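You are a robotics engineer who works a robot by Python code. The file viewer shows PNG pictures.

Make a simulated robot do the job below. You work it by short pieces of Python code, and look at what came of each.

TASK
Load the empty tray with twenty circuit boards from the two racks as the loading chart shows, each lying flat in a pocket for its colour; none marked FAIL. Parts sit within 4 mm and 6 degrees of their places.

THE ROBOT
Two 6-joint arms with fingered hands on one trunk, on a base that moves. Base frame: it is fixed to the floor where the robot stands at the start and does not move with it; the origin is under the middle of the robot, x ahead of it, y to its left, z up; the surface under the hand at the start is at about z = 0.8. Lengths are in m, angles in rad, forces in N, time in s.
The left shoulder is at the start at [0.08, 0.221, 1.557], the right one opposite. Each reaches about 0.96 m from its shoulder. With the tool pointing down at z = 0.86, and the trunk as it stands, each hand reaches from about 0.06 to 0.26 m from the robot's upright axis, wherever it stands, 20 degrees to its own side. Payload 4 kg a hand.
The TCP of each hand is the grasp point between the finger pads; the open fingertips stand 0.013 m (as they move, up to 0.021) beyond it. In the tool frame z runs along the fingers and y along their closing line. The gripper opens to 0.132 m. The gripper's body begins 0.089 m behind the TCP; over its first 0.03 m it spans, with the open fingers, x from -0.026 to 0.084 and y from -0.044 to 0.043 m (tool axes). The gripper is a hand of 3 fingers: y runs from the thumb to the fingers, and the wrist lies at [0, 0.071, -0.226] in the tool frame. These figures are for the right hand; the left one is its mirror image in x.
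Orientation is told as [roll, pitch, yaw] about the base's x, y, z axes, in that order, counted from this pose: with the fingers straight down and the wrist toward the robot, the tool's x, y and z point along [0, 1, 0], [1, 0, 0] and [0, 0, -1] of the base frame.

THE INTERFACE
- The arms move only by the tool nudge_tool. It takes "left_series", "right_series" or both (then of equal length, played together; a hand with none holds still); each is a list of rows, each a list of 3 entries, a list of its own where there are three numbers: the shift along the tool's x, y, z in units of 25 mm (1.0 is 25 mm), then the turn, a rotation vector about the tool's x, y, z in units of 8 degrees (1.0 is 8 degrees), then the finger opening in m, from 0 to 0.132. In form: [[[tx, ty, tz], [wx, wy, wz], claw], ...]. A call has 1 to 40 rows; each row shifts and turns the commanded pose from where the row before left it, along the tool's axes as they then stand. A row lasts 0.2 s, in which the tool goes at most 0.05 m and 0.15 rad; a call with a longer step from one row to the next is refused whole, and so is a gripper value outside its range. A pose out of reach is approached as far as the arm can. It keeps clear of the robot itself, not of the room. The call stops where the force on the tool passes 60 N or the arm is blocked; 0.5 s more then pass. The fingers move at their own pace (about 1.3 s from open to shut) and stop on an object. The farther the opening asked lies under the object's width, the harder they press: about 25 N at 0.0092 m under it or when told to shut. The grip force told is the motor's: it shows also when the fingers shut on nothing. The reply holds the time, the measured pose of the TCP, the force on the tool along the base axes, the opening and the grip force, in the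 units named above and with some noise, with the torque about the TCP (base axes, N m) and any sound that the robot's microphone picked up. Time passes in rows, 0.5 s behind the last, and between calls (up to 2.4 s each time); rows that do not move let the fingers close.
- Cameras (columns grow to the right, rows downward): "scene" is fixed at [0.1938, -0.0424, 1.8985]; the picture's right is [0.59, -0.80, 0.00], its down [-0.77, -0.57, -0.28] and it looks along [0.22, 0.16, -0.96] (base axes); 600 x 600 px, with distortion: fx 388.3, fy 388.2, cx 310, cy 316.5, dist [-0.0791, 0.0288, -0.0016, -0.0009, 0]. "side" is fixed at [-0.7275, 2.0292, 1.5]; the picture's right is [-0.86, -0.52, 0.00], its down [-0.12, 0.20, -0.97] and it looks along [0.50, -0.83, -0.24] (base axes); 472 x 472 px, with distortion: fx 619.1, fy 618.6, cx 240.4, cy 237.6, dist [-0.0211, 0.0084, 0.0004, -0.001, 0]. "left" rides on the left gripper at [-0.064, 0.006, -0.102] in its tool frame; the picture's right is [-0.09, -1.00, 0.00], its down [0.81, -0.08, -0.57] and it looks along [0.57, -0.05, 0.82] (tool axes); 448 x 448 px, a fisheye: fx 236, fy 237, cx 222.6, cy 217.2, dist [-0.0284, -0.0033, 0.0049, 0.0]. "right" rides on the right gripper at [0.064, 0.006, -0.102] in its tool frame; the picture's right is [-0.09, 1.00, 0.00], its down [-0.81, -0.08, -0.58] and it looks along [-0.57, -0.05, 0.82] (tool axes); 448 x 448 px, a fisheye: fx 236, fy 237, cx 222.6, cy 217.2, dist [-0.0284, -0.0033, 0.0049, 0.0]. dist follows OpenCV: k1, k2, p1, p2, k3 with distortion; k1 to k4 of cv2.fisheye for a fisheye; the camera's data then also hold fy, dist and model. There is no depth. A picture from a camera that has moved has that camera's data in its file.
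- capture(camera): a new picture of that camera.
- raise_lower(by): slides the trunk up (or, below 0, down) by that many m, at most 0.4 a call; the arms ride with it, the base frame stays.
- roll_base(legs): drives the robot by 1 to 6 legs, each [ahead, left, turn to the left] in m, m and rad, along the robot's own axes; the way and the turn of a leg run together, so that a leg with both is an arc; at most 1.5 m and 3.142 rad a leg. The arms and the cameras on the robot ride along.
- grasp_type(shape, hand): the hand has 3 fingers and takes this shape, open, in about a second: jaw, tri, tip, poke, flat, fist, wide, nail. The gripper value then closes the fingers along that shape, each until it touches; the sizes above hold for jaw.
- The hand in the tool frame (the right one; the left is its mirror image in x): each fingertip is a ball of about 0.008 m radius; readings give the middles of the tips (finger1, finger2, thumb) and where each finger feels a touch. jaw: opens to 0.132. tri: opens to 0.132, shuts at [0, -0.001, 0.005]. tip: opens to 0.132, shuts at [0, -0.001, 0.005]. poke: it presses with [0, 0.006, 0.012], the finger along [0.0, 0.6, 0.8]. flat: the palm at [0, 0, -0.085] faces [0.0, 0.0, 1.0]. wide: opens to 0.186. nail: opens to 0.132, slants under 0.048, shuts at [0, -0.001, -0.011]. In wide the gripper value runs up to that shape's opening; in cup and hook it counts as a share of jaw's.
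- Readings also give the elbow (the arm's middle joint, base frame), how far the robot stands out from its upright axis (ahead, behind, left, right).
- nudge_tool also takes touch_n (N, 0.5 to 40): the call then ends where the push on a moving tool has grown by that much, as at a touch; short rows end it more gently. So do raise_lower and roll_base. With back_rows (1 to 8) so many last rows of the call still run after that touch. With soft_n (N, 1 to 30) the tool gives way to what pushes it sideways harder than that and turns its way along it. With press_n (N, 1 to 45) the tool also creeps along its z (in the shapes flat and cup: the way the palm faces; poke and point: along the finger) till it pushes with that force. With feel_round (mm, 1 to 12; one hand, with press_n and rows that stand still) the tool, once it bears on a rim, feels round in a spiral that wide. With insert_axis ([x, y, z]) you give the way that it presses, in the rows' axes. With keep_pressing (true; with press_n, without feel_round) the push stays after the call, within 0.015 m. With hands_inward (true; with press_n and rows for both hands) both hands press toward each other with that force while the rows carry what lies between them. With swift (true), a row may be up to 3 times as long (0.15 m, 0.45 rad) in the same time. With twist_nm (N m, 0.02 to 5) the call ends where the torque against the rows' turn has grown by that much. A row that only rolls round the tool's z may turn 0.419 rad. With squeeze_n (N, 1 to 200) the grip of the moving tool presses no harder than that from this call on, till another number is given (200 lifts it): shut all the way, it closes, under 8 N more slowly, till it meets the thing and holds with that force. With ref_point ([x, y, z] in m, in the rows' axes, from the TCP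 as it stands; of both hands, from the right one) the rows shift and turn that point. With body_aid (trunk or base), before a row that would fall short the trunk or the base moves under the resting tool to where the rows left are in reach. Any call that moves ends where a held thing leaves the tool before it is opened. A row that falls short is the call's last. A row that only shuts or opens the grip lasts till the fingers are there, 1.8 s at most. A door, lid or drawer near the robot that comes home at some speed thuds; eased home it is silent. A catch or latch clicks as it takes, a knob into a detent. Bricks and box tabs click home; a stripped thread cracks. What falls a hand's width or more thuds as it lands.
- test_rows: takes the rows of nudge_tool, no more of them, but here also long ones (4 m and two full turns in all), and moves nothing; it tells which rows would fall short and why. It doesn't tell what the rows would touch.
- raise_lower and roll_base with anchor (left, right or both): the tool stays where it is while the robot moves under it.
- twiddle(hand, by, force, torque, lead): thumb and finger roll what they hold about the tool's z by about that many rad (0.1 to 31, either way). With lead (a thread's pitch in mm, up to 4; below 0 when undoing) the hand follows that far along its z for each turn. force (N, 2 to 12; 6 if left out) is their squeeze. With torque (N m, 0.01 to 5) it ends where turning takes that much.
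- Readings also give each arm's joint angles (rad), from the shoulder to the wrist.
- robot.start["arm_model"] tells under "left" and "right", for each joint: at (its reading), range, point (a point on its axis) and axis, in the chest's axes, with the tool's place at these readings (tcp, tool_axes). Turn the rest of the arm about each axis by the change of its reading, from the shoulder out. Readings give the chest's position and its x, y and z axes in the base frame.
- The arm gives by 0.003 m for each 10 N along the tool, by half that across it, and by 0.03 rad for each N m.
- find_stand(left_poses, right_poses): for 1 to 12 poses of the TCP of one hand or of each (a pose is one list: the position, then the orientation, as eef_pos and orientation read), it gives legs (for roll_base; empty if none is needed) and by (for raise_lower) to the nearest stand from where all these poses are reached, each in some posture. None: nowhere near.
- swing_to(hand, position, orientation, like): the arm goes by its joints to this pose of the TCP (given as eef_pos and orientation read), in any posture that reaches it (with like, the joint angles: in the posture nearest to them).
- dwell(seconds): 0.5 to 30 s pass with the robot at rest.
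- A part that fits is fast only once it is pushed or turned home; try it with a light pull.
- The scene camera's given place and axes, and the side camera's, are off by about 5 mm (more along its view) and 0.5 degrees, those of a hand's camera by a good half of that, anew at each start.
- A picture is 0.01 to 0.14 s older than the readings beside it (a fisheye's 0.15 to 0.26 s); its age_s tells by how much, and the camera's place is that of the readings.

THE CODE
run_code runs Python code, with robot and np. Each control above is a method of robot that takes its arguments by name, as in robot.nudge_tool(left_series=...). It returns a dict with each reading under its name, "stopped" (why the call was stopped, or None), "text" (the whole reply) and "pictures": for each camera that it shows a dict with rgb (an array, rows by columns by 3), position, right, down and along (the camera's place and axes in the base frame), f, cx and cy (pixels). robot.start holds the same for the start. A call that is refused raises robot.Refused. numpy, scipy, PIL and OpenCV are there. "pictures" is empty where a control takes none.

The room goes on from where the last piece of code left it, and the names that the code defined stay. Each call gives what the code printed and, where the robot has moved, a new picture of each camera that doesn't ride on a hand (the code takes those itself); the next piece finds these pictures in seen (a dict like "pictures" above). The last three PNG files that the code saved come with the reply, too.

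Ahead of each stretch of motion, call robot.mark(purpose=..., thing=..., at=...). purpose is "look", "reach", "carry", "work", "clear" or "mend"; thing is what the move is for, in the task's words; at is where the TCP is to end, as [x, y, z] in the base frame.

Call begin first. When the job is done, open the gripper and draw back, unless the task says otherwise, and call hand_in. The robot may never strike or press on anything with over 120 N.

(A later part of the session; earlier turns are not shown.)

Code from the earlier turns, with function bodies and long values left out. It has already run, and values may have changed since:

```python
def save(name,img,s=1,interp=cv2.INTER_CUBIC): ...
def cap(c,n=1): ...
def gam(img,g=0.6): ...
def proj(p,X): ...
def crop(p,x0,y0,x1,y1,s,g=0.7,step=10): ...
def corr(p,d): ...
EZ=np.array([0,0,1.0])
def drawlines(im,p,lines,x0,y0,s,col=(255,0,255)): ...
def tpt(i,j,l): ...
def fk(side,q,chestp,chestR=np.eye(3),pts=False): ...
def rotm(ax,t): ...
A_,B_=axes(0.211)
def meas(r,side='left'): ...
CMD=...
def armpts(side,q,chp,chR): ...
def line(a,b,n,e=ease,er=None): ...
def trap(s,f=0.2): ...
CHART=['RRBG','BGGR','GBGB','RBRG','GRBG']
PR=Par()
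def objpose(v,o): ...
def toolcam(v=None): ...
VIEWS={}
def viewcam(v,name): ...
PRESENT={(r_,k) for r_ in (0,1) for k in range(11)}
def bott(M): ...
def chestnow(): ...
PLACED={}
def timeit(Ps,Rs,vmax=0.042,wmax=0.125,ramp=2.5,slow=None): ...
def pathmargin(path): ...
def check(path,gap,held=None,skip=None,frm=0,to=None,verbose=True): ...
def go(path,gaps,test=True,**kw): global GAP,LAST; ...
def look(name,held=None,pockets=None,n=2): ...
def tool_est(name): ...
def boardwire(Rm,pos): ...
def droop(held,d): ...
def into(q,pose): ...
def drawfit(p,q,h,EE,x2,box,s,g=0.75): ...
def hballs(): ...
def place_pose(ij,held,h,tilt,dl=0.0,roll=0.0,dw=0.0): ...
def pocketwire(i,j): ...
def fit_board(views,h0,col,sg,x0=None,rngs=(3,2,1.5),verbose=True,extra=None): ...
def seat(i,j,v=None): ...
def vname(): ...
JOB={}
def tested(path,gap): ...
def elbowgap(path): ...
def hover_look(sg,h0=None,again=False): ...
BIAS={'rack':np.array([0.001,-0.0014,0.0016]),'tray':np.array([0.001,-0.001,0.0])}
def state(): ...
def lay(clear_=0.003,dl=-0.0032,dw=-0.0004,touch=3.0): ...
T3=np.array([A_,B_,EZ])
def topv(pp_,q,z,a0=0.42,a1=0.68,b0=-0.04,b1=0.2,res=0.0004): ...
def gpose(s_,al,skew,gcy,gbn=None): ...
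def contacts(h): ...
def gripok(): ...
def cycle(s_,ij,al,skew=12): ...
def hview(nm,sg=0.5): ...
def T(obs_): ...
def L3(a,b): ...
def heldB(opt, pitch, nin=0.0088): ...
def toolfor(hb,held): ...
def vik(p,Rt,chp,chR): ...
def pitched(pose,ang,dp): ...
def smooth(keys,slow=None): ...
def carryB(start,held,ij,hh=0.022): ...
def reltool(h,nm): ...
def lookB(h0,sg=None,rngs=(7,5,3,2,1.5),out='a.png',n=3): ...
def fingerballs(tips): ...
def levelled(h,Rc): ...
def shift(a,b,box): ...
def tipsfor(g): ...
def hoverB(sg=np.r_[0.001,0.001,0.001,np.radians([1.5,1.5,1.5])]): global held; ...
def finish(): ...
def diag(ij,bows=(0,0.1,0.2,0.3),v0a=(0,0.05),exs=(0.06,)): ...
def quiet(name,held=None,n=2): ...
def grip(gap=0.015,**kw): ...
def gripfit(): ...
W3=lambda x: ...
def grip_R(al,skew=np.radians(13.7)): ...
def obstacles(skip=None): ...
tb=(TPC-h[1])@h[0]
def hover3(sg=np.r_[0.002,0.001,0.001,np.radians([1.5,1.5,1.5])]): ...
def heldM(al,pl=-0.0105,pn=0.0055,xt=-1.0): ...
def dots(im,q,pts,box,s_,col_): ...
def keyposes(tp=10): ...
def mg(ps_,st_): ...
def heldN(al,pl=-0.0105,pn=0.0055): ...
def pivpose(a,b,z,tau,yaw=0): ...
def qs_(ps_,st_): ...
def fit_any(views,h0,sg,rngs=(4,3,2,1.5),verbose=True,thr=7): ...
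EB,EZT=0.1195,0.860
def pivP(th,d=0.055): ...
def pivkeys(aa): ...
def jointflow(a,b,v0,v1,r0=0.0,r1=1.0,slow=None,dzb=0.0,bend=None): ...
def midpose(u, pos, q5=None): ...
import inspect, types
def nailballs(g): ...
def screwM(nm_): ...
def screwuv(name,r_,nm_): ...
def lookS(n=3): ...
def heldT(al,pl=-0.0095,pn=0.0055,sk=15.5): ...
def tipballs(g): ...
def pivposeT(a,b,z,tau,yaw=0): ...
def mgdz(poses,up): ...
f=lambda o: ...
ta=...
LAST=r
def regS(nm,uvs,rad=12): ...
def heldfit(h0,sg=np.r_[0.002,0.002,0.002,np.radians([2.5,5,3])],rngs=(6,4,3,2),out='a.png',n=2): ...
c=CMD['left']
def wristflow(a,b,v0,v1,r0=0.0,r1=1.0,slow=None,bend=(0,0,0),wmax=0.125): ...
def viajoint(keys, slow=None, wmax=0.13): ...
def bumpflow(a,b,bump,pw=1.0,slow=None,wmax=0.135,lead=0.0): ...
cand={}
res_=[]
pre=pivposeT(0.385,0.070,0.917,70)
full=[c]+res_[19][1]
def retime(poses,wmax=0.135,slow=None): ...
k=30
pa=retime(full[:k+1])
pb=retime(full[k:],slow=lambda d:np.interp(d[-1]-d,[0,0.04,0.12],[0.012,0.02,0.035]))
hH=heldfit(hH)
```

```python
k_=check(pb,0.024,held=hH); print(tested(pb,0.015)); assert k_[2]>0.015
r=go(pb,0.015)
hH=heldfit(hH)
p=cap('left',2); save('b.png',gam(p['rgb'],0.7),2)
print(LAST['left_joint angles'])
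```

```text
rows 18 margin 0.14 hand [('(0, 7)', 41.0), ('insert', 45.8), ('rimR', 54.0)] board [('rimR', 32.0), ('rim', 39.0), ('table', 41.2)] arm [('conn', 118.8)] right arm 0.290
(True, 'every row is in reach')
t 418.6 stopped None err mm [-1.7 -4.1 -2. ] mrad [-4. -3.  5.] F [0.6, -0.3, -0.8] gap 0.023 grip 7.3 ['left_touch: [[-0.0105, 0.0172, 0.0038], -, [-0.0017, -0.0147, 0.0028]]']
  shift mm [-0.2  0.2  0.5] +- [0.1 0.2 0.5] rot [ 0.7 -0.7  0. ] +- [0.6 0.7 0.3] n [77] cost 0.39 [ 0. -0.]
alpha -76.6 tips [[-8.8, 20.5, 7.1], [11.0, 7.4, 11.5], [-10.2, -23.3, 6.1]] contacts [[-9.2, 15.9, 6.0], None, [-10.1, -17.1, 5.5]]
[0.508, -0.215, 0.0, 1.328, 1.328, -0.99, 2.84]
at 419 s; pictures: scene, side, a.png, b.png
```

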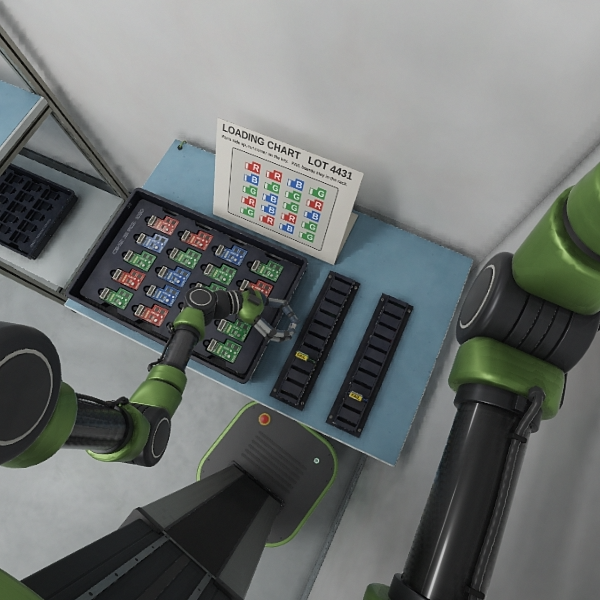

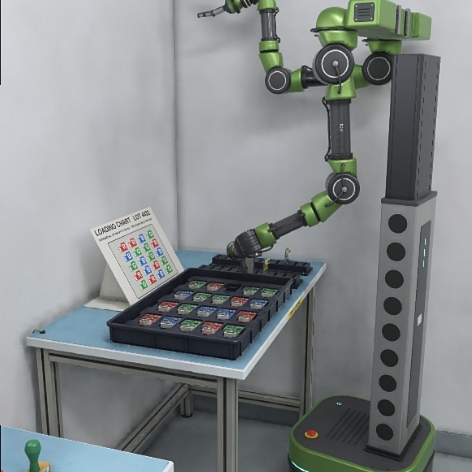

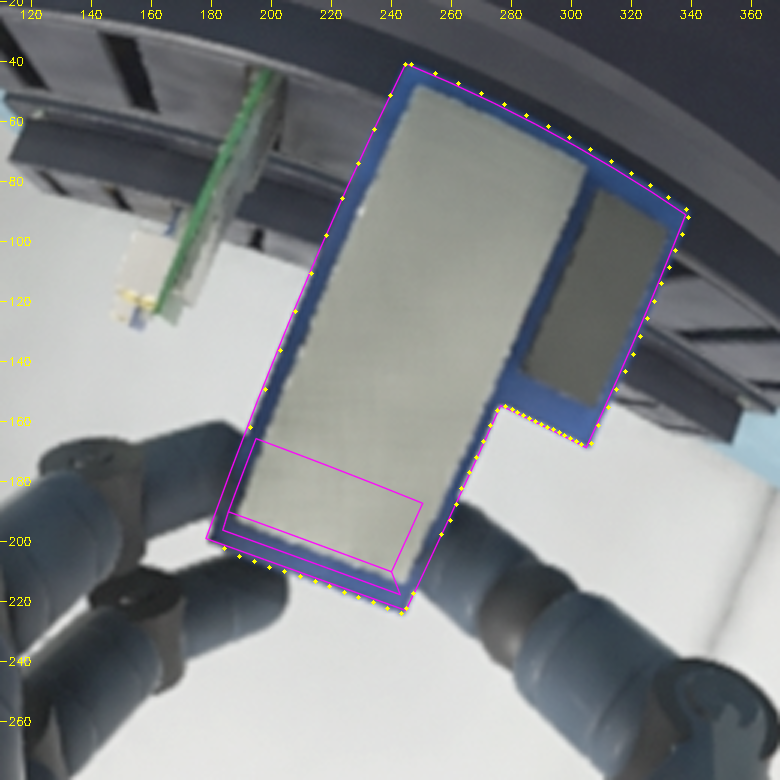

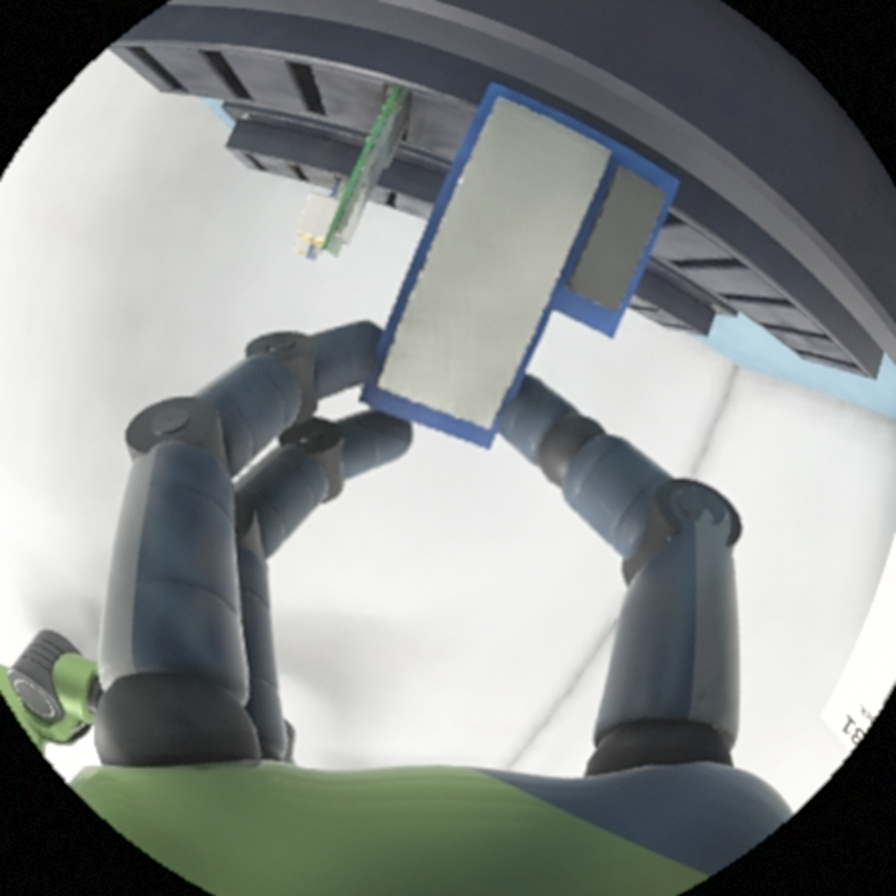

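```python
CMD['left']=meas(LAST); c=CMD['left']
nm=vname(); p=look(nm,n=2); VIEWS[nm]['usetips']=False
q=viewcam(PR.v,nm); im=crop(p,60,0,448,200,2.5,0.5,20)
aa=np.linspace(0.22,0.58,40)
for b_,z_,col_ in ((0.1195,0.860,(255,0,0)),(0.135,0.860,(0,255,0)),(0.135,0.836,(0,255,255))):
    dots(im,q,W3(np.c_[aa,np.full(40,b_),np.full(40,z_)]),np.array([60,0,448,200]),2.5,col_)
Rm,pp=objpose(PR.v,('b',0,7)); drawlines(im,q,boardwire(Rm,pp),60,0,2.5)
save('a.png',im)
hw=(c[1]@hH[0],c[0]+c[1]@hH[1]); print('board axes',(T3@hw[0]).round(3).tolist(),T3@hw[1])
tp=np.array(LAST['left_fingertips']); ax=c[1]@(tp[0]-tp[2]); print('pinch axis',T3@ax/np.linalg.norm(ax),'mid',(tp[0]+tp[2])/2,T3@(c[0]+c[1]@(tp[0]+tp[2])/2))
```

```text
board axes [[-0.025, -0.999, 0.025], [-0.111, -0.022, -0.994], [0.994, -0.028, -0.11]] [0.3803 0.0722 0.926 ]
pinch axis [-0.9989 -0.0478  0.0016] mid [-0.0056  0.0006  0.004 ] [0.3821 0.0668 0.9158]
at 419 s; pictures: a.png
```

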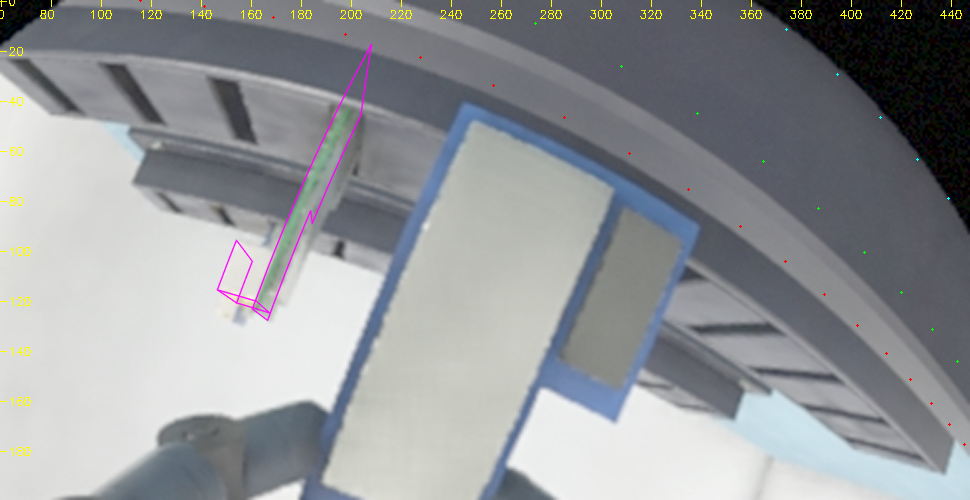

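```python
def pivP2(th,d=0.055,o=0.0105): t=np.radians(th); return EB-d*np.cos(t)-o*np.sin(t),EZT+d*np.sin(t)-o*np.cos(t)
AP=0.382
def tauf(th): return np.interp(th,[84,105,120,135,148,160,173],[70,66,61,55,51,48,46])
def pkey(th): return pivposeT(AP,*pivP2(th),tauf(th),yaw=-1.5)
ks=[pkey(t) for t in (84,95,105,120,135,148,160,173)]; m,q=pathmargin(ks); print(m.round(2))
hwt=ks[0][1]@hH[0]; print((T3@hwt).round(3).tolist())
path=smooth([c]+[pkey(t) for t in (84,92,100,110,122)],slow=lambda d:np.interp(d,[0,0.022,0.032],[0.008,0.008,0.0042]))
check(path,0.024); print(tested(path,0.015))
```

```text
[0.2  0.18 0.18 0.17 0.16 0.17 0.18 0.2 ]
[[-0.027, -1.0, -0.007], [-0.115, 0.01, -0.993], [0.993, -0.026, -0.115]]
rows 17 margin 0.16 hand [('(0, 7)', 36.5), ('conn', 41.4), ('insert', 42.3)] board [] arm [('conn', 112.3)] right arm 0.291
(True, 'every row is in reach')
at 419 s; pictures: scene, side
```

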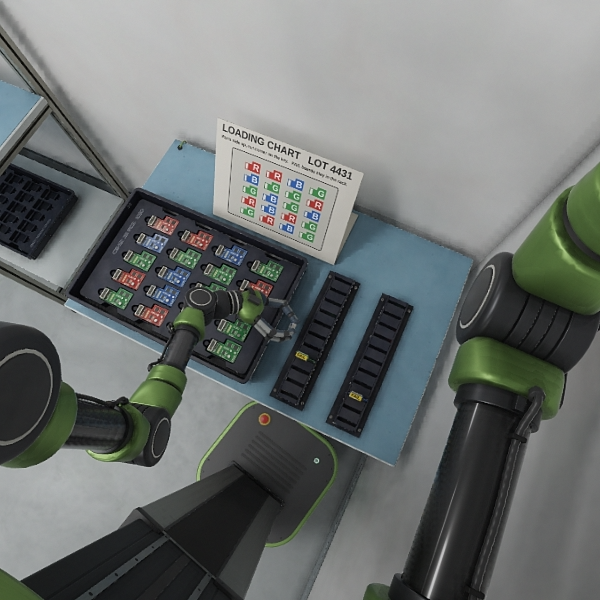

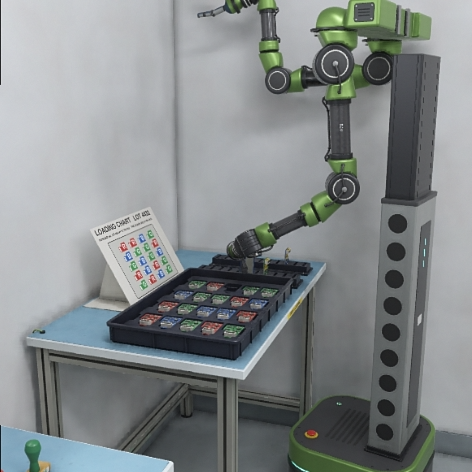

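```python
r=go(path,0.015,touch_n=3)
def turned(h,dal):
    ctr=np.array([-0.0095,0,0.0067]); Rn=h[0]@rotm([0,1,0],np.radians(dal)); return Rn,h[1]+h[0]@ctr-Rn@ctr
def alpha(h): z=h[0].T@np.array([0,0,1.0]); return np.degrees(np.arctan2(-z[2],-z[0]))
exp=122-90-tauf(122); h0=turned(hH,exp-alpha(hH)); print(exp,alpha(h0))
hH1=heldfit(h0,sg=np.r_[0.002,0.002,0.002,np.radians([2.5,6,3])])
```

```text
t 422.6 stopped None err mm [-0.5 -0.6  0.3] mrad [-7.  1.  1.] F [-0.2, -0.5, -0.5] gap 0.023 grip 7.2 ['left_touch: [[-0.0093, 0.0162, 0.0046], -, [-0.0032, -0.0143, 0.0043]]']
-28.200000000000003 -28.199999999999996
  shift mm [-0.1 -0.6  1.3] +- [0.8 0.3 1. ] rot [ 0.4 -2.5  1.2] +- [1.3 1.1 0.7] n [37] cost 0.13 [0. 0.]
alpha -30.7 tips [[-8.8, 21.1, 6.0], [1.5, 8.0, 23.4], [-10.0, -22.7, 4.7]] contacts [[-8.7, 15.2, 6.2], None, [-11.3, -15.7, 4.0]]
at 423 s; pictures: scene, side, a.png
```

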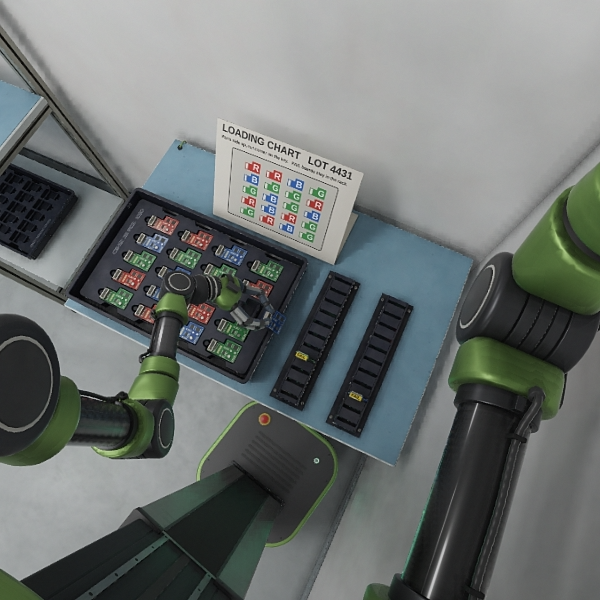

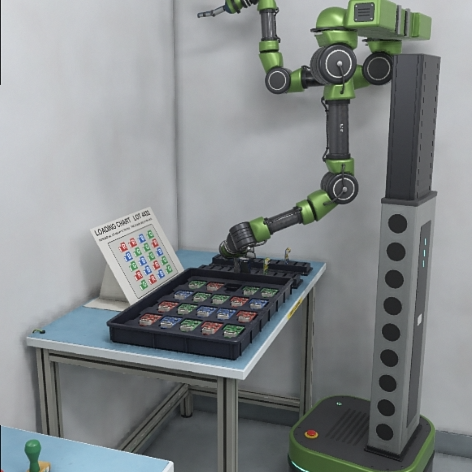

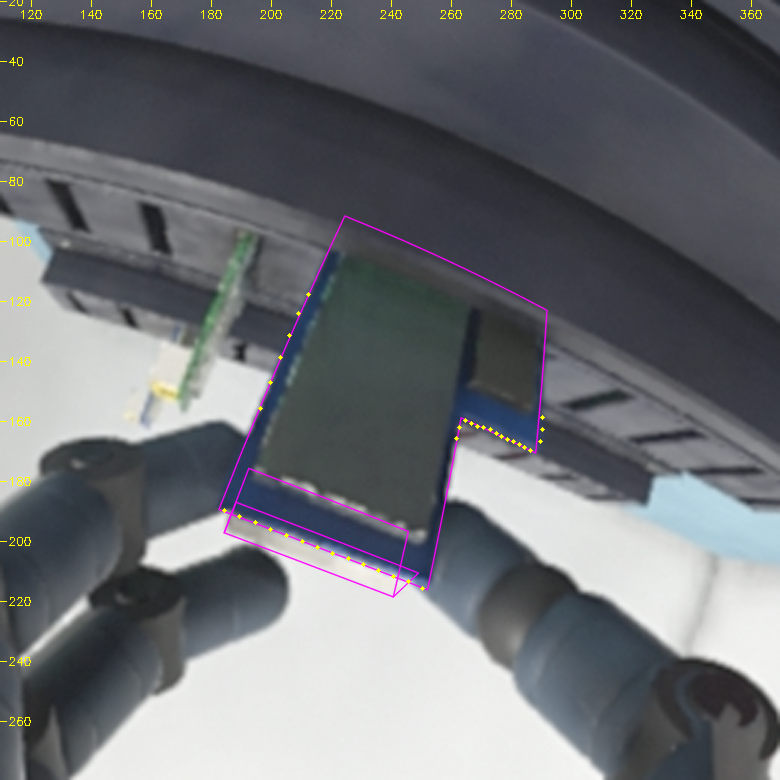

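```python
c=CMD['left']; hH=hH1
def tauf(th): return np.interp(th,[84,105,120,135,148,160,174],[70,66,61,55,50,46.5,44])
path=smooth([c]+[pkey(t) for t in (132,142,152,162,174)],slow=lambda d:np.full(len(d),0.0042))
check(path,0.024); print(tested(path,0.015))
r=go(path,0.015,touch_n=3)
exp=174-90-tauf(174)-2.5; h0=turned(hH,exp-alpha(hH)); print(exp,alpha(h0))
p=cap('left',2); save('b.png',crop(p,150,110,310,270,5,0.7,20))
im=drawfit(p,toolcam(),h0,None,np.zeros(2),np.array([150,110,310,270]),5); save('a.png',im)
```

```text
rows 14 margin 0.16 hand [('rim', 27.5), ('rimR', 29.7), ('insert', 30.9)] board [] arm [('conn', 150.0)] right arm 0.290
(True, 'every row is in reach')
t 425.7 stopped None err mm [ 1.2  1.6 -1.4] mrad [-9.  3. -1.] F [-0.8, -0.6, 0.4] gap 0.023 grip 6.9 ['left_touch: [[-0.0102, 0.0152, 0.0044], -, [-0.0027, -0.0142, 0.0051]]']
37.5 37.5
at 426 s; pictures: scene, side, b.png, a.png
```

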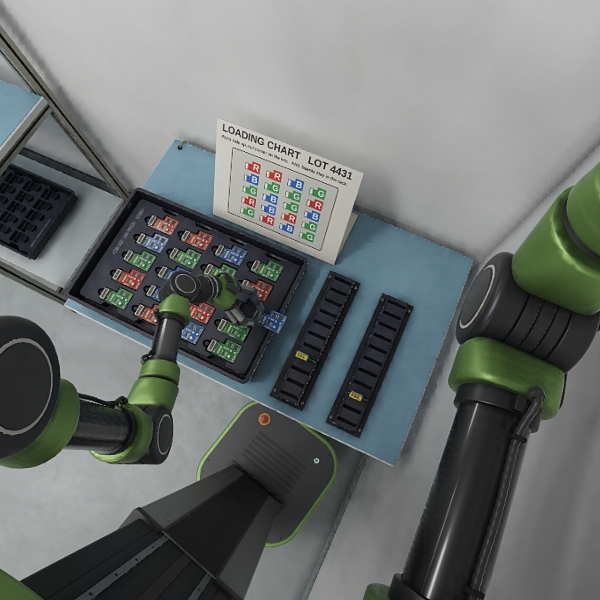

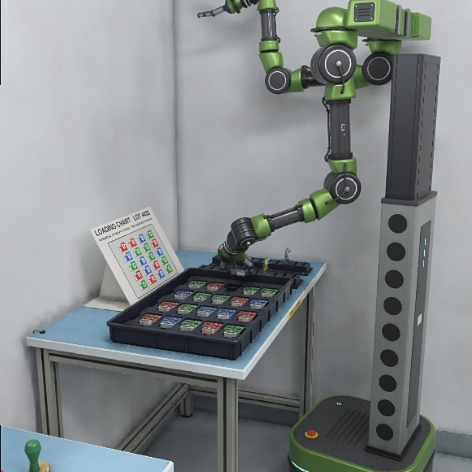

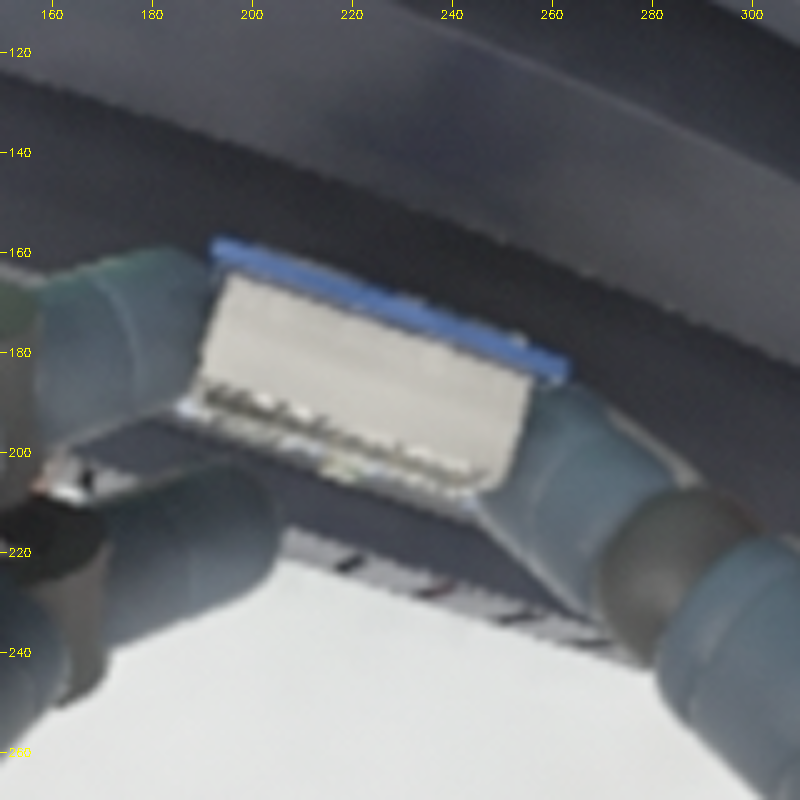

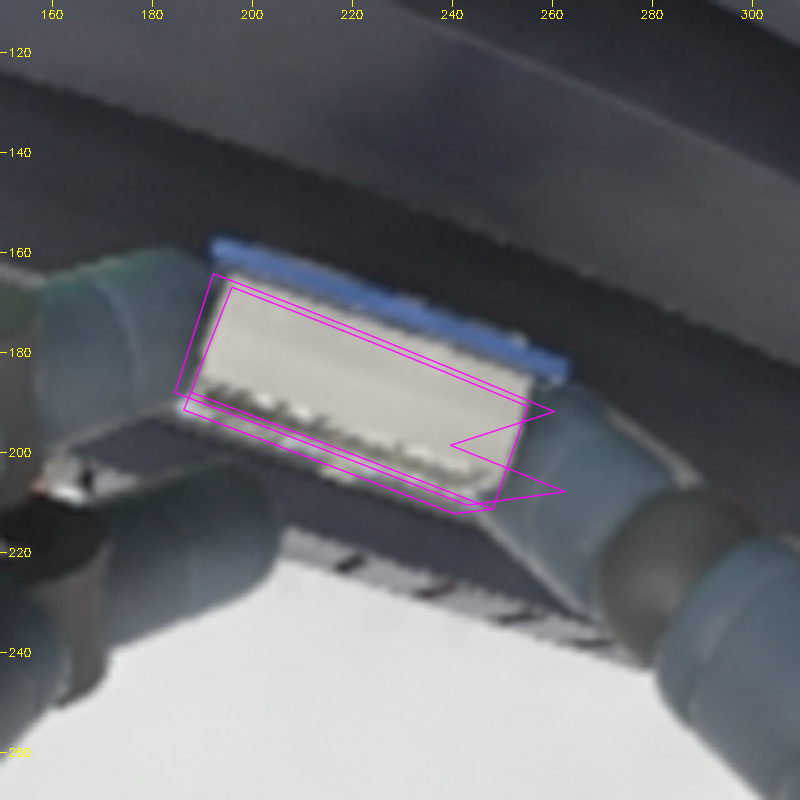

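```python
nm=vname(); p=look(nm,held=h0,n=3); VIEWS[nm]['usetips']=False; pe,Re=tool_est(nm); S_=cap('scene',3)
X,rad=armpts('left',LAST['left_joint angles'],*chestnow()); arm=np.c_[(X[:24]-pe)@Re,rad[:24]+0.008]
vw=[(p,toolcam(),fingerballs(LAST['left_fingertips']),0),(S_,into(corr(S_,PR.v['m_scene']),(pe,Re)),np.r_[hballs(),arm],0.5)]
h00=(h0[0],h0[1]+h0[0]@[0,0,-0.0015])
h,x,EE,sd=fit_board(vw,h00,'B',np.r_[0.002,0.002,0.002,np.radians([2.5,3,2.5])],rngs=(4,3,2,1.5))
ims=[drawfit(p,vw[0][1],h,EE[0],x[6:8],np.array([150,110,310,270]),4)]
cc=proj(vw[1][1],h[1]+h[0]@[-0.04,0,0]).astype(int); ims.append(drawfit(S_,vw[1][1],h,EE[1],x[8:10],np.r_[cc-20,cc+20],16)); save('a.png',np.concatenate(ims,1))
print('alpha',alpha(h),((np.array(LAST['left_fingertips'])-h[1])@h[0]*1000).round(1).tolist(),contacts(h))
hw=(Re@h[0],pe+Re@h[1]); print((T3@hw[0]).round(3).tolist(),T3@hw[1]); hH2=h
```

```text
  board shift mm [1.5 0.2 0.3] +- [0.5 0.1 0.2] roll/pitch/yaw [2.5 4.2 1.1] +- [0.5 1.9 0.8] n [43, 24] cost 0.31 [-0.7 -0.8]
alpha 41.780963959847526 [[-9.8, 20.9, 7.4], [-23.5, 8.7, 23.0], [-9.8, -22.9, 7.7]] [[-9.1, 14.3, 7.0], None, [-10.3, -16.0, 5.8]]
[[-0.016, -1.0, -0.001], [0.998, -0.016, -0.066], [0.066, -0.002, 0.998]] [0.3827 0.1826 0.8698]
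at 426 s; pictures: a.png
```

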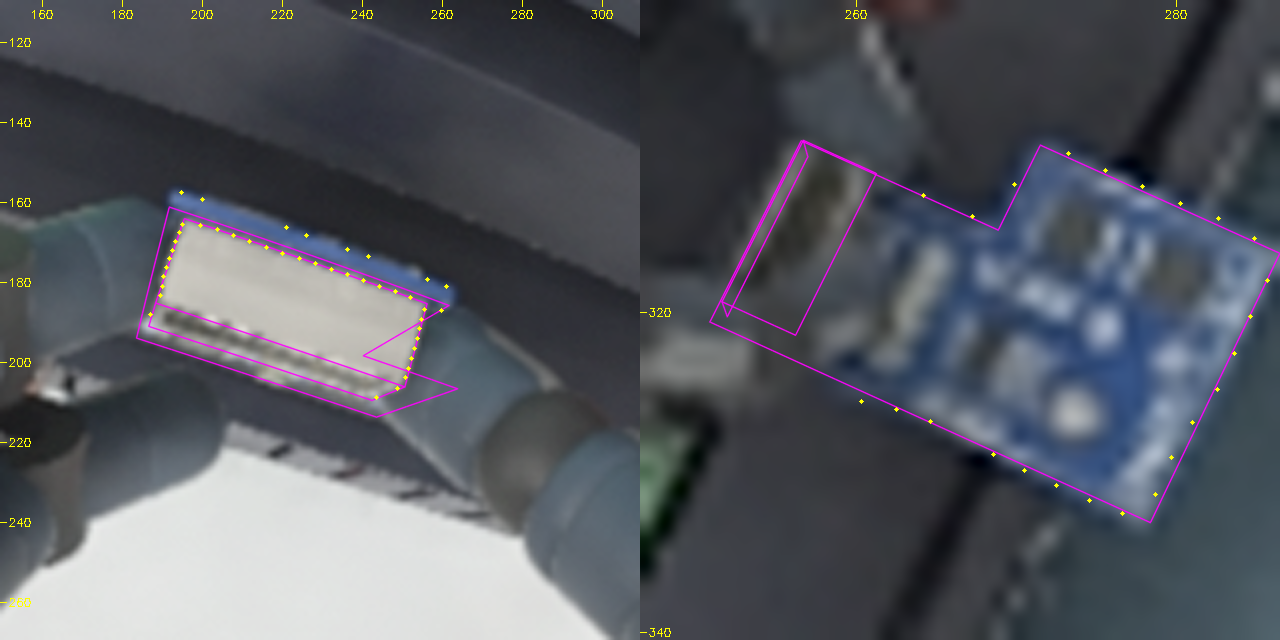

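```python
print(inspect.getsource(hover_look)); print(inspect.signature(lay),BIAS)
hH=turned(hH2,-1.0)
JOB.update(s=None,ij=(2,3),col='B',h=hH,v=nm,al=40,skew=15.5,vw=vw,sd=sd)
ij=(2,3); assert CHART[2][3]=='B' and ij not in PLACED
hv=place_pose(ij,hH,0.026,np.radians(7),dl=-0.003); c=CMD['left']; print(T3@c[0],T3@hv[0])
midR=line(c,hv,2,lambda s:s)[0][1]
k1=(c[0]+EZ*0.012+B_*0.012,c[1]); k2=(c[0]+(hv[0]-c[0])*np.array([0.68,0.68,0])+EZ*0.012,line(c,hv,4,lambda s:s)[2][1])
path=smooth([c,k1,k2,hv],slow=lambda d:np.full(len(d),0.013))
check(path,0.026,hH,frm=2); check(path,0.026,droop(hH,np.radians(6)),frm=2); check(path,0.026,droop(hH,np.radians(-6)),frm=2); print(tested(path,0.015))
print([(T3@p_[0]).round(3).tolist() for p_ in path])
```

```text
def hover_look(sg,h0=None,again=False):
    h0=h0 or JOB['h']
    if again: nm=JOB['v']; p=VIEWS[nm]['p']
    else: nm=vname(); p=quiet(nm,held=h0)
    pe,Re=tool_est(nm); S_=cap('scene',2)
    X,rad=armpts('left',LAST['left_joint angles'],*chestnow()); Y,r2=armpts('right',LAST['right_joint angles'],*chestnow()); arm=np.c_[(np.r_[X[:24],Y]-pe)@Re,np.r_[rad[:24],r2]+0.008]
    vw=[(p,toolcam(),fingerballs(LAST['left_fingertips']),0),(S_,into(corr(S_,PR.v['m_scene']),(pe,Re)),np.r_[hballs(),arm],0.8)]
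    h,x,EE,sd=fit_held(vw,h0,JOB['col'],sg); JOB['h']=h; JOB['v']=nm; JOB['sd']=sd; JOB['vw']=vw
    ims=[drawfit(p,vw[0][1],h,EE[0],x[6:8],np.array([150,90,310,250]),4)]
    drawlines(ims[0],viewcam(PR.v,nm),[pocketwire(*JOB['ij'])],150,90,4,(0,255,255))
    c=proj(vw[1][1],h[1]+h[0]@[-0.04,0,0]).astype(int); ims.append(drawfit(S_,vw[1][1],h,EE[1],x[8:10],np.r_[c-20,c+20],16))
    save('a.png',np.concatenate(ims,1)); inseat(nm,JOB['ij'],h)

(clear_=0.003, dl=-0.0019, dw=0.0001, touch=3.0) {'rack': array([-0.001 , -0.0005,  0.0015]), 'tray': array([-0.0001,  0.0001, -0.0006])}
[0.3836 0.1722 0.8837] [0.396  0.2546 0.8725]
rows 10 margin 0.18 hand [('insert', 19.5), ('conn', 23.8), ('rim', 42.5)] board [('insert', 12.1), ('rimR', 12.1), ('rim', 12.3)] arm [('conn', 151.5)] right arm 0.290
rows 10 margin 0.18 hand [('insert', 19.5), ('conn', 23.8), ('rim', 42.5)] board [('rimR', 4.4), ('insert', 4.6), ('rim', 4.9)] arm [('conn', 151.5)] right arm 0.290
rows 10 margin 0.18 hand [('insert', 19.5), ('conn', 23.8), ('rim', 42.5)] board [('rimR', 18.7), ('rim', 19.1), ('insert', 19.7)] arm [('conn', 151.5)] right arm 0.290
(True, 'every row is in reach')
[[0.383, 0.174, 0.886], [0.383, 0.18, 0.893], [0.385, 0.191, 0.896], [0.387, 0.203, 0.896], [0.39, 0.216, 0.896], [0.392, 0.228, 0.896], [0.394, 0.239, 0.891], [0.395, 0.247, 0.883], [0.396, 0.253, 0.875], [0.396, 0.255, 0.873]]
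at 426 s; pictures: scene, side
```

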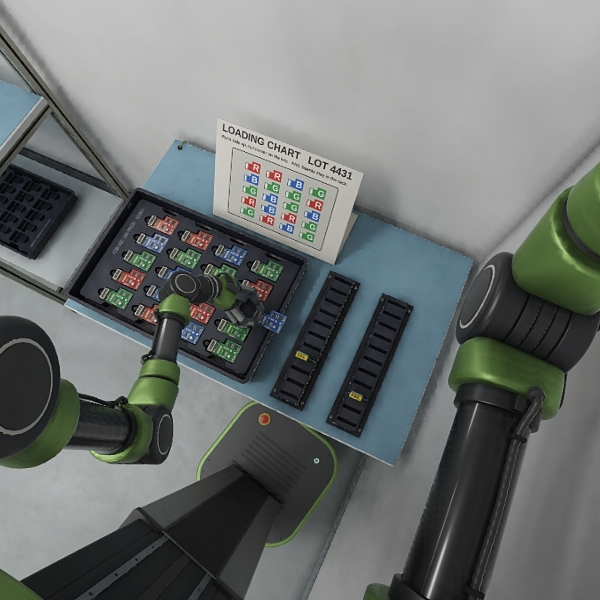

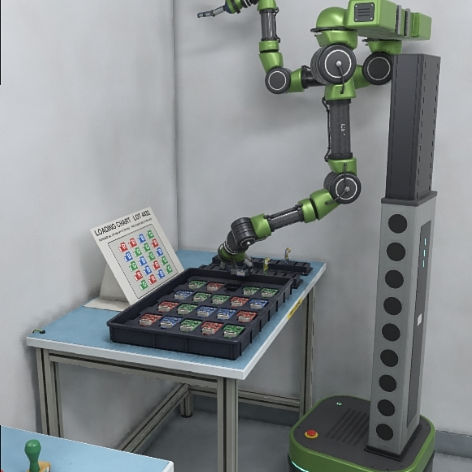

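```python
robot.mark(purpose='carry',thing='blue circuit board to its pocket (row 3, column 4 of the chart)',at=place_pose(ij,hH,0.008,np.radians(7))[0].tolist())
r=go(path,0.015); assert not r['stopped']
try:
    hover_look(np.r_[0.0015,0.0015,0.0012,np.radians([2.5,4,2.5])])
    print(alpha(JOB['h']),[a.round(1).tolist() for a in state()],contacts(JOB['h']))
except AssertionError as e:
    print(e)
p=cap('left',2); save('b.png',gam(p['rgb'],0.6),2)
```

```text
t 428.2 stopped None err mm [-0.2 -1.3 -2.1] mrad [-9.  2. -0.] F [0.7, 0.1, 0.2] gap 0.023 grip 6.6 ['left_touch: [[-0.0099, 0.0159, 0.0049], -, [-0.0018, -0.0141, 0.0049]]']
Traceback (most recent call last):
  File "code207", line 4, in <module>
    hover_look(np.r_[0.0015,0.0015,0.0012,np.radians([2.5,4,2.5])])
    ~~~~~~~~~~^^^^^^^^^^^^^^^^^^^^^^^^^^^^^^^^^^^^^^^^^^^^^^^^^^^^^
  File "code56", line 28, in hover_look
    else: nm=vname(); p=quiet(nm,held=h0)
                        ~~~~~^^^^^^^^^^^^
  File "code139", line 4, in quiet
    o=viewres(PR.v,name,True); a=np.concatenate([x for k,x in o.items() if k!='pts' and len(x)]); pe,Re=tool_est(name)
                                 ~~~~~~~~~~~~~~^^^^^^^^^^^^^^^^^^^^^^^^^^^^^^^^^^^^^^^^^^^^^^^^^
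ValueError: need at least one array to concatenate
at 428 s; pictures: scene, side
```

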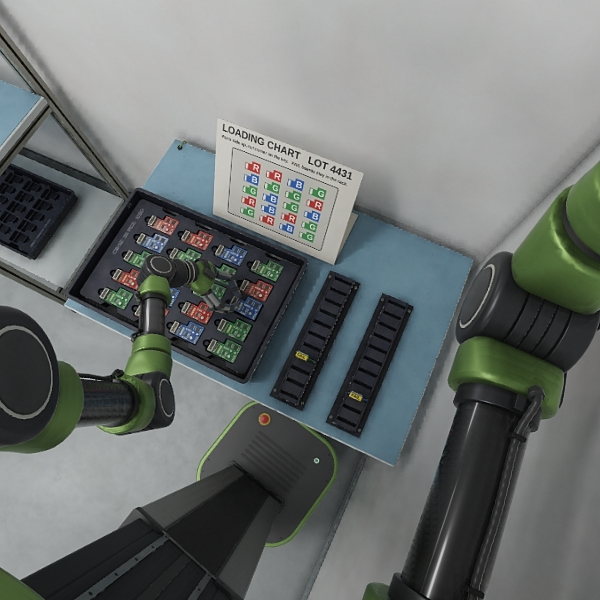

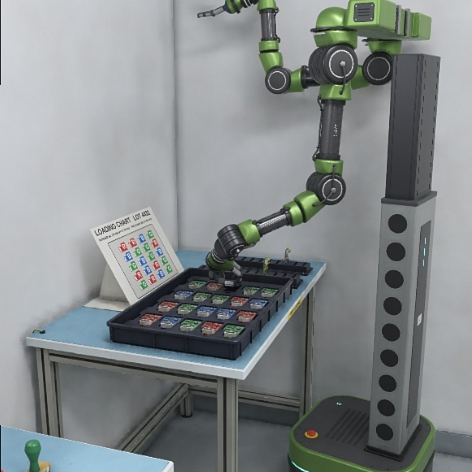

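```python
nm=list(VIEWS)[-1]; p=VIEWS[nm]['p']; print(nm,VIEWS[nm]['E'].keys(),VIEWS[nm]['pockets'][:3],PRESENT)
im=crop(p,0,0,448,448,2,0.5,40); drawlines(im,viewcam(PR.v,nm),[pocketwire(i,j) for i in range(5) for j in (2,3)],0,0,2,(0,255,255)); save('a.png',im)
```

```text
L122 dict_keys([]) [(0, 0), (0, 1), (0, 2)] {(0, 7), (1, 8)}
at 428 s; pictures: a.png
```

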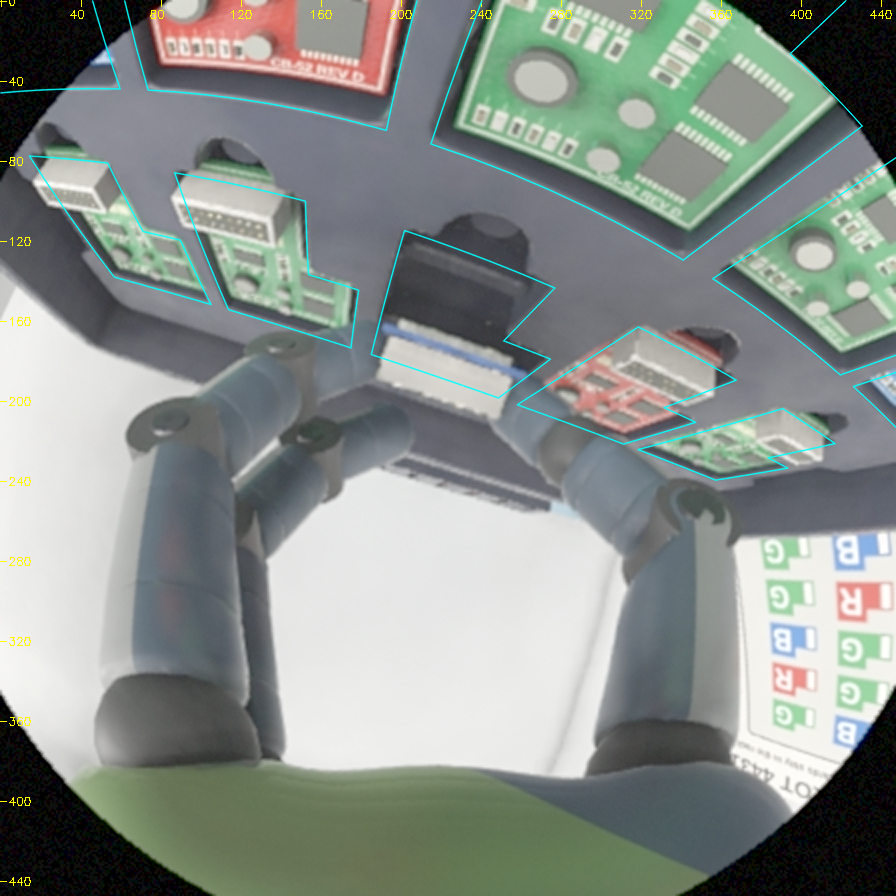

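```python
print(tpt(2,3,(0.03,0.04,0)),viewcam(PR.v,nm)['position'])
```

```text
[[5.0489 5.0823 5.6885]
 [5.0483 5.0818 5.6892]
 [5.0489 5.0805 5.6886]] [0.2943 0.4371 0.9045]
at 428 s; pictures: none, as the robot has not moved
```

```python
print(tb); ta=np.array([tb[1],-tb[0],0.0]); print(ta,A_)
hover_look(np.r_[0.0015,0.0015,0.0012,np.radians([2.5,4,2.5])])
print(alpha(JOB['h']),[a.round(1).tolist() for a in state()],contacts(JOB['h']),JOB['sd'][:6])
```

```text
[[-0.0082  0.0225  0.004 ]
 [-0.0224  0.0097  0.0207]
 [-0.0081 -0.0225  0.0045]]
Traceback (most recent call last):
  File "code210", line 1, in <module>
    print(tb); ta=np.array([tb[1],-tb[0],0.0]); print(ta,A_)
                  ~~~~~~~~^^^^^^^^^^^^^^^^^^^^
ValueError: setting an array element with a sequence. The requested array has an inhomogeneous shape after 1 dimensions. The detected shape was (3,) + inhomogeneous part.
at 428 s; pictures: none, as the robot has not moved
```

```python
ta=A_.copy(); tb=B_.copy(); print(tpt(2,3,(0.03,0.04,0)),seat(2,3)[1])
hover_look(np.r_[0.0015,0.0015,0.0012,np.radians([2.5,4,2.5])])
print(alpha(JOB['h']),[a.round(1).tolist() for a in state()],contacts(JOB['h']),JOB['sd'][:6])
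```

```text
[0.3487 0.3041 0.8381] [0.3279 0.345  0.8326]
   L123 n 194 rms 0.54 out 0.04 vs cmd [ 1.9 -0.9 -1.1] [-11.   1.   4.]
  sideways 0.2 mm wide end hidden (score -1)  board shift mm [0.2 0.1 0.1] +- [0.6 0.2 0.2] roll/pitch/yaw [ 0.2 -0.  -0.4] +- [0.5 0.5 0.8] n [42, 24] cost 0.26 [-0.8 -0.3]
  in seat frame: roll/pitch/yaw [ 0.5 -6.4 -0.2] pinch off [-5.  -1.6 26. ] wide end off [-3.8 -1.3 17.7] tips z over insert [28.2 42.5 28.4]
40.75476172432414 [[0.5, -6.4, -0.2], [-5.0, -1.6, 26.0], [-3.8, -1.3, 17.8]] [[-9.4, 14.9, 5.8], None, [-10.1, -16.1, 5.4]] [0.0006 0.0002 0.0002 0.008  0.0086 0.0144]
at 428 s; pictures: a.png
```

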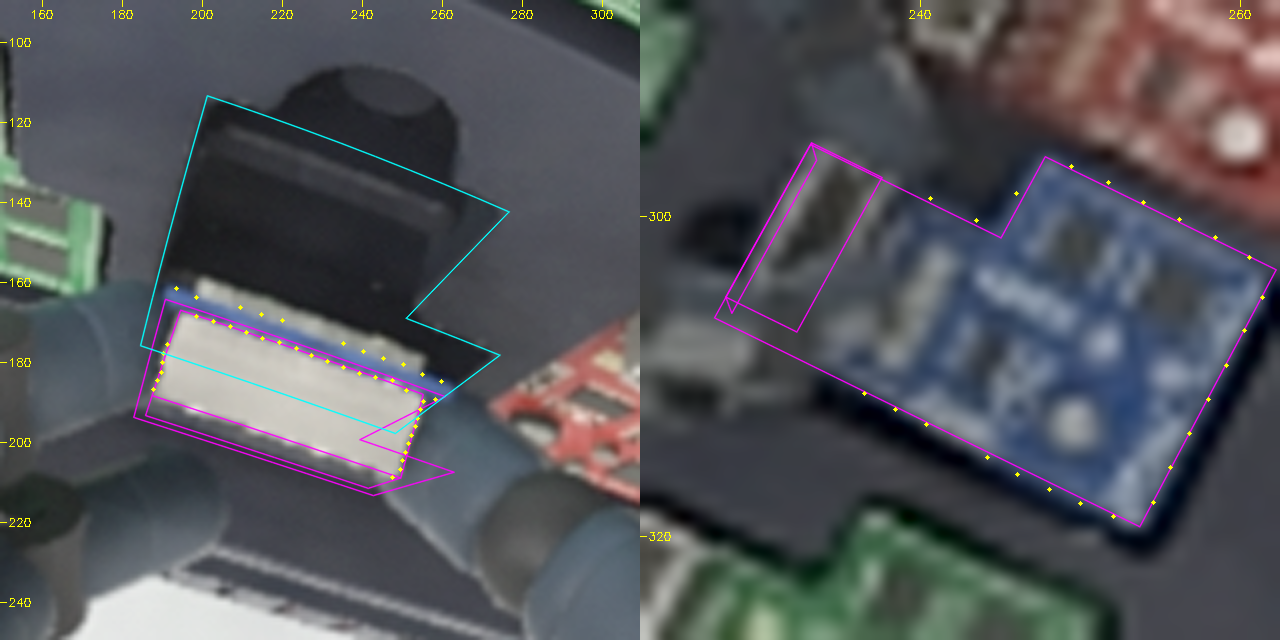

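```python
good=lay()
print([a.round(1).tolist() for a in state()],LAST['left_contact_force'])
```

```text
lay h 9.0 tilt 8.9 rows 5 margin 0.36 hand [('insert', 2.7), ('conn', 16.0), ('table', 36.3)] board [] arm [('conn', 137.2)] right arm 0.291
t 430.1 stopped stopped in row 5 (left hand): the force on the tool changed by as much as was asked; the commanded pose now lies on the row's line, as far along as the tool got err mm [0.3 0.8 0.2] mrad [-0.  3. -3.] F [0.1, -0.2, 0.8] gap 0.0228 grip 6.9 ['left_touch: [[-0.0104, 0.0163, 0.0055], -, [-0.0027, -0.0139, 0.0054]]']
   L124 n 175 rms 0.60 out 0.01 vs cmd [ 1.3  0.9 -0. ] [-2. -2.  5.]
  sideways 0.5 mm droop -2.0 (score 15)  board shift mm [-0.3 -0.1  0.1] +- [0.4 0.1 0.2] roll/pitch/yaw [ 0.2 -0.6  0.8] +- [0.4 0.2 0.6] n [44, 25] cost 0.17 [-0.1 -0.6]
  in seat frame: roll/pitch/yaw [-0.5 -7.9  0.7] pinch off [ 1.2 -0.1  9. ] wide end off [ 2.9 -1.1 -1.3] tips z over insert [12.3 25.9 13. ]
NOT GOOD
[[-0.5, -7.9, 0.7], [1.2, -0.1, 9.0], [2.9, -1.1, -1.2]] [0.1, -0.2, 0.8]
at 430 s; pictures: scene, side, a.png
```

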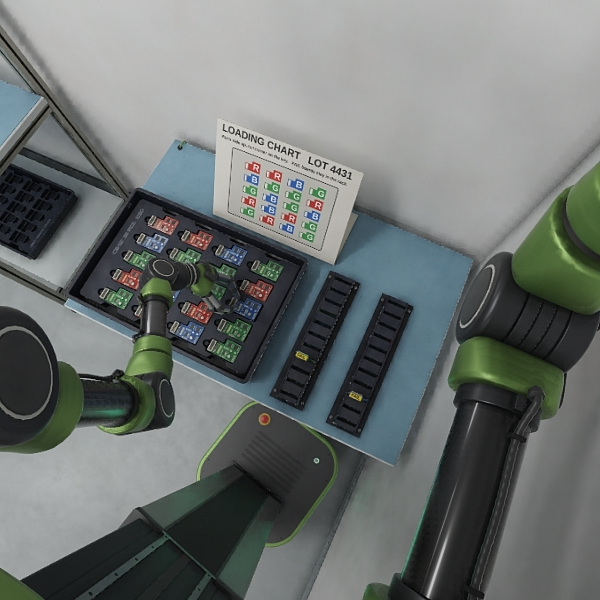

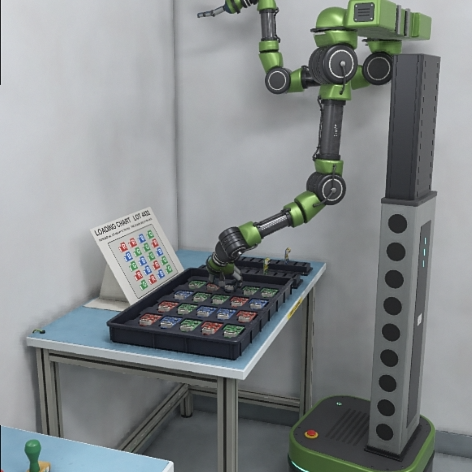

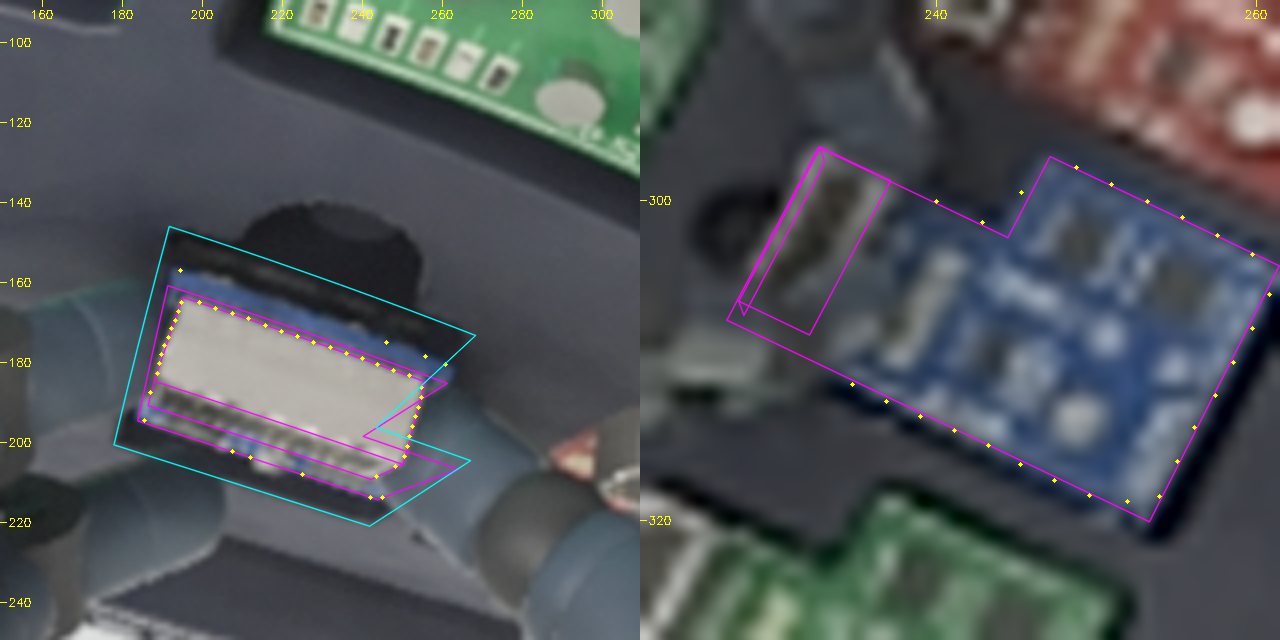

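```python
Rs,ps=seat(2,3); c=CMD['left']; e=(c[0]+Rs@np.array([-0.0031,0.0005,0.0003]),c[1])
r=go(line(c,e,3,lambda s:trap(s,0.3)),0.015,touch_n=3)
hover_look(np.r_[0.0008,0.001,0.0008,np.radians([1.5,2,1.5])])
ang,pin,wid=state(); good=abs(pin[1])<2.0 and abs(wid[1])<2.1 and -5.3<pin[0]<0.6 and -3.8<wid[0]<2.3 and wid[2]<2.6 and pin[2]<11.5 and abs(ang[0])<3.5; print(good)
```

```text
t 431.0 stopped None err mm [ 2.3  0.4 -1. ] mrad [0. 0. 0.] F [0.4, 0.3, 1.7] gap 0.0227 grip 7.1 ['left_touch: [[-0.0092, 0.0157, 0.005], -, [-0.0022, -0.0152, 0.0065]]']
   L125 n 167 rms 0.57 out 0.01 vs cmd [ 1.5  1.8 -0. ] [-2. -0.  4.]
  sideways 0.2 mm droop 0.0 (score 14)  board shift mm [-0.  -0.   0.1] +- [0.4 0.1 0.2] roll/pitch/yaw [ 0.  -0.4  0.2] +- [0.5 0.3 0.7] n [43, 24] cost 0.15 [ 0.1 -0.4]
  in seat frame: roll/pitch/yaw [-0.3 -8.5  0.9] pinch off [-1.  -0.   9.3] wide end off [ 0.8 -1.2 -1.6] tips z over insert [12.7 26.2 13.3]
True
at 431 s; pictures: scene, side, a.png
```

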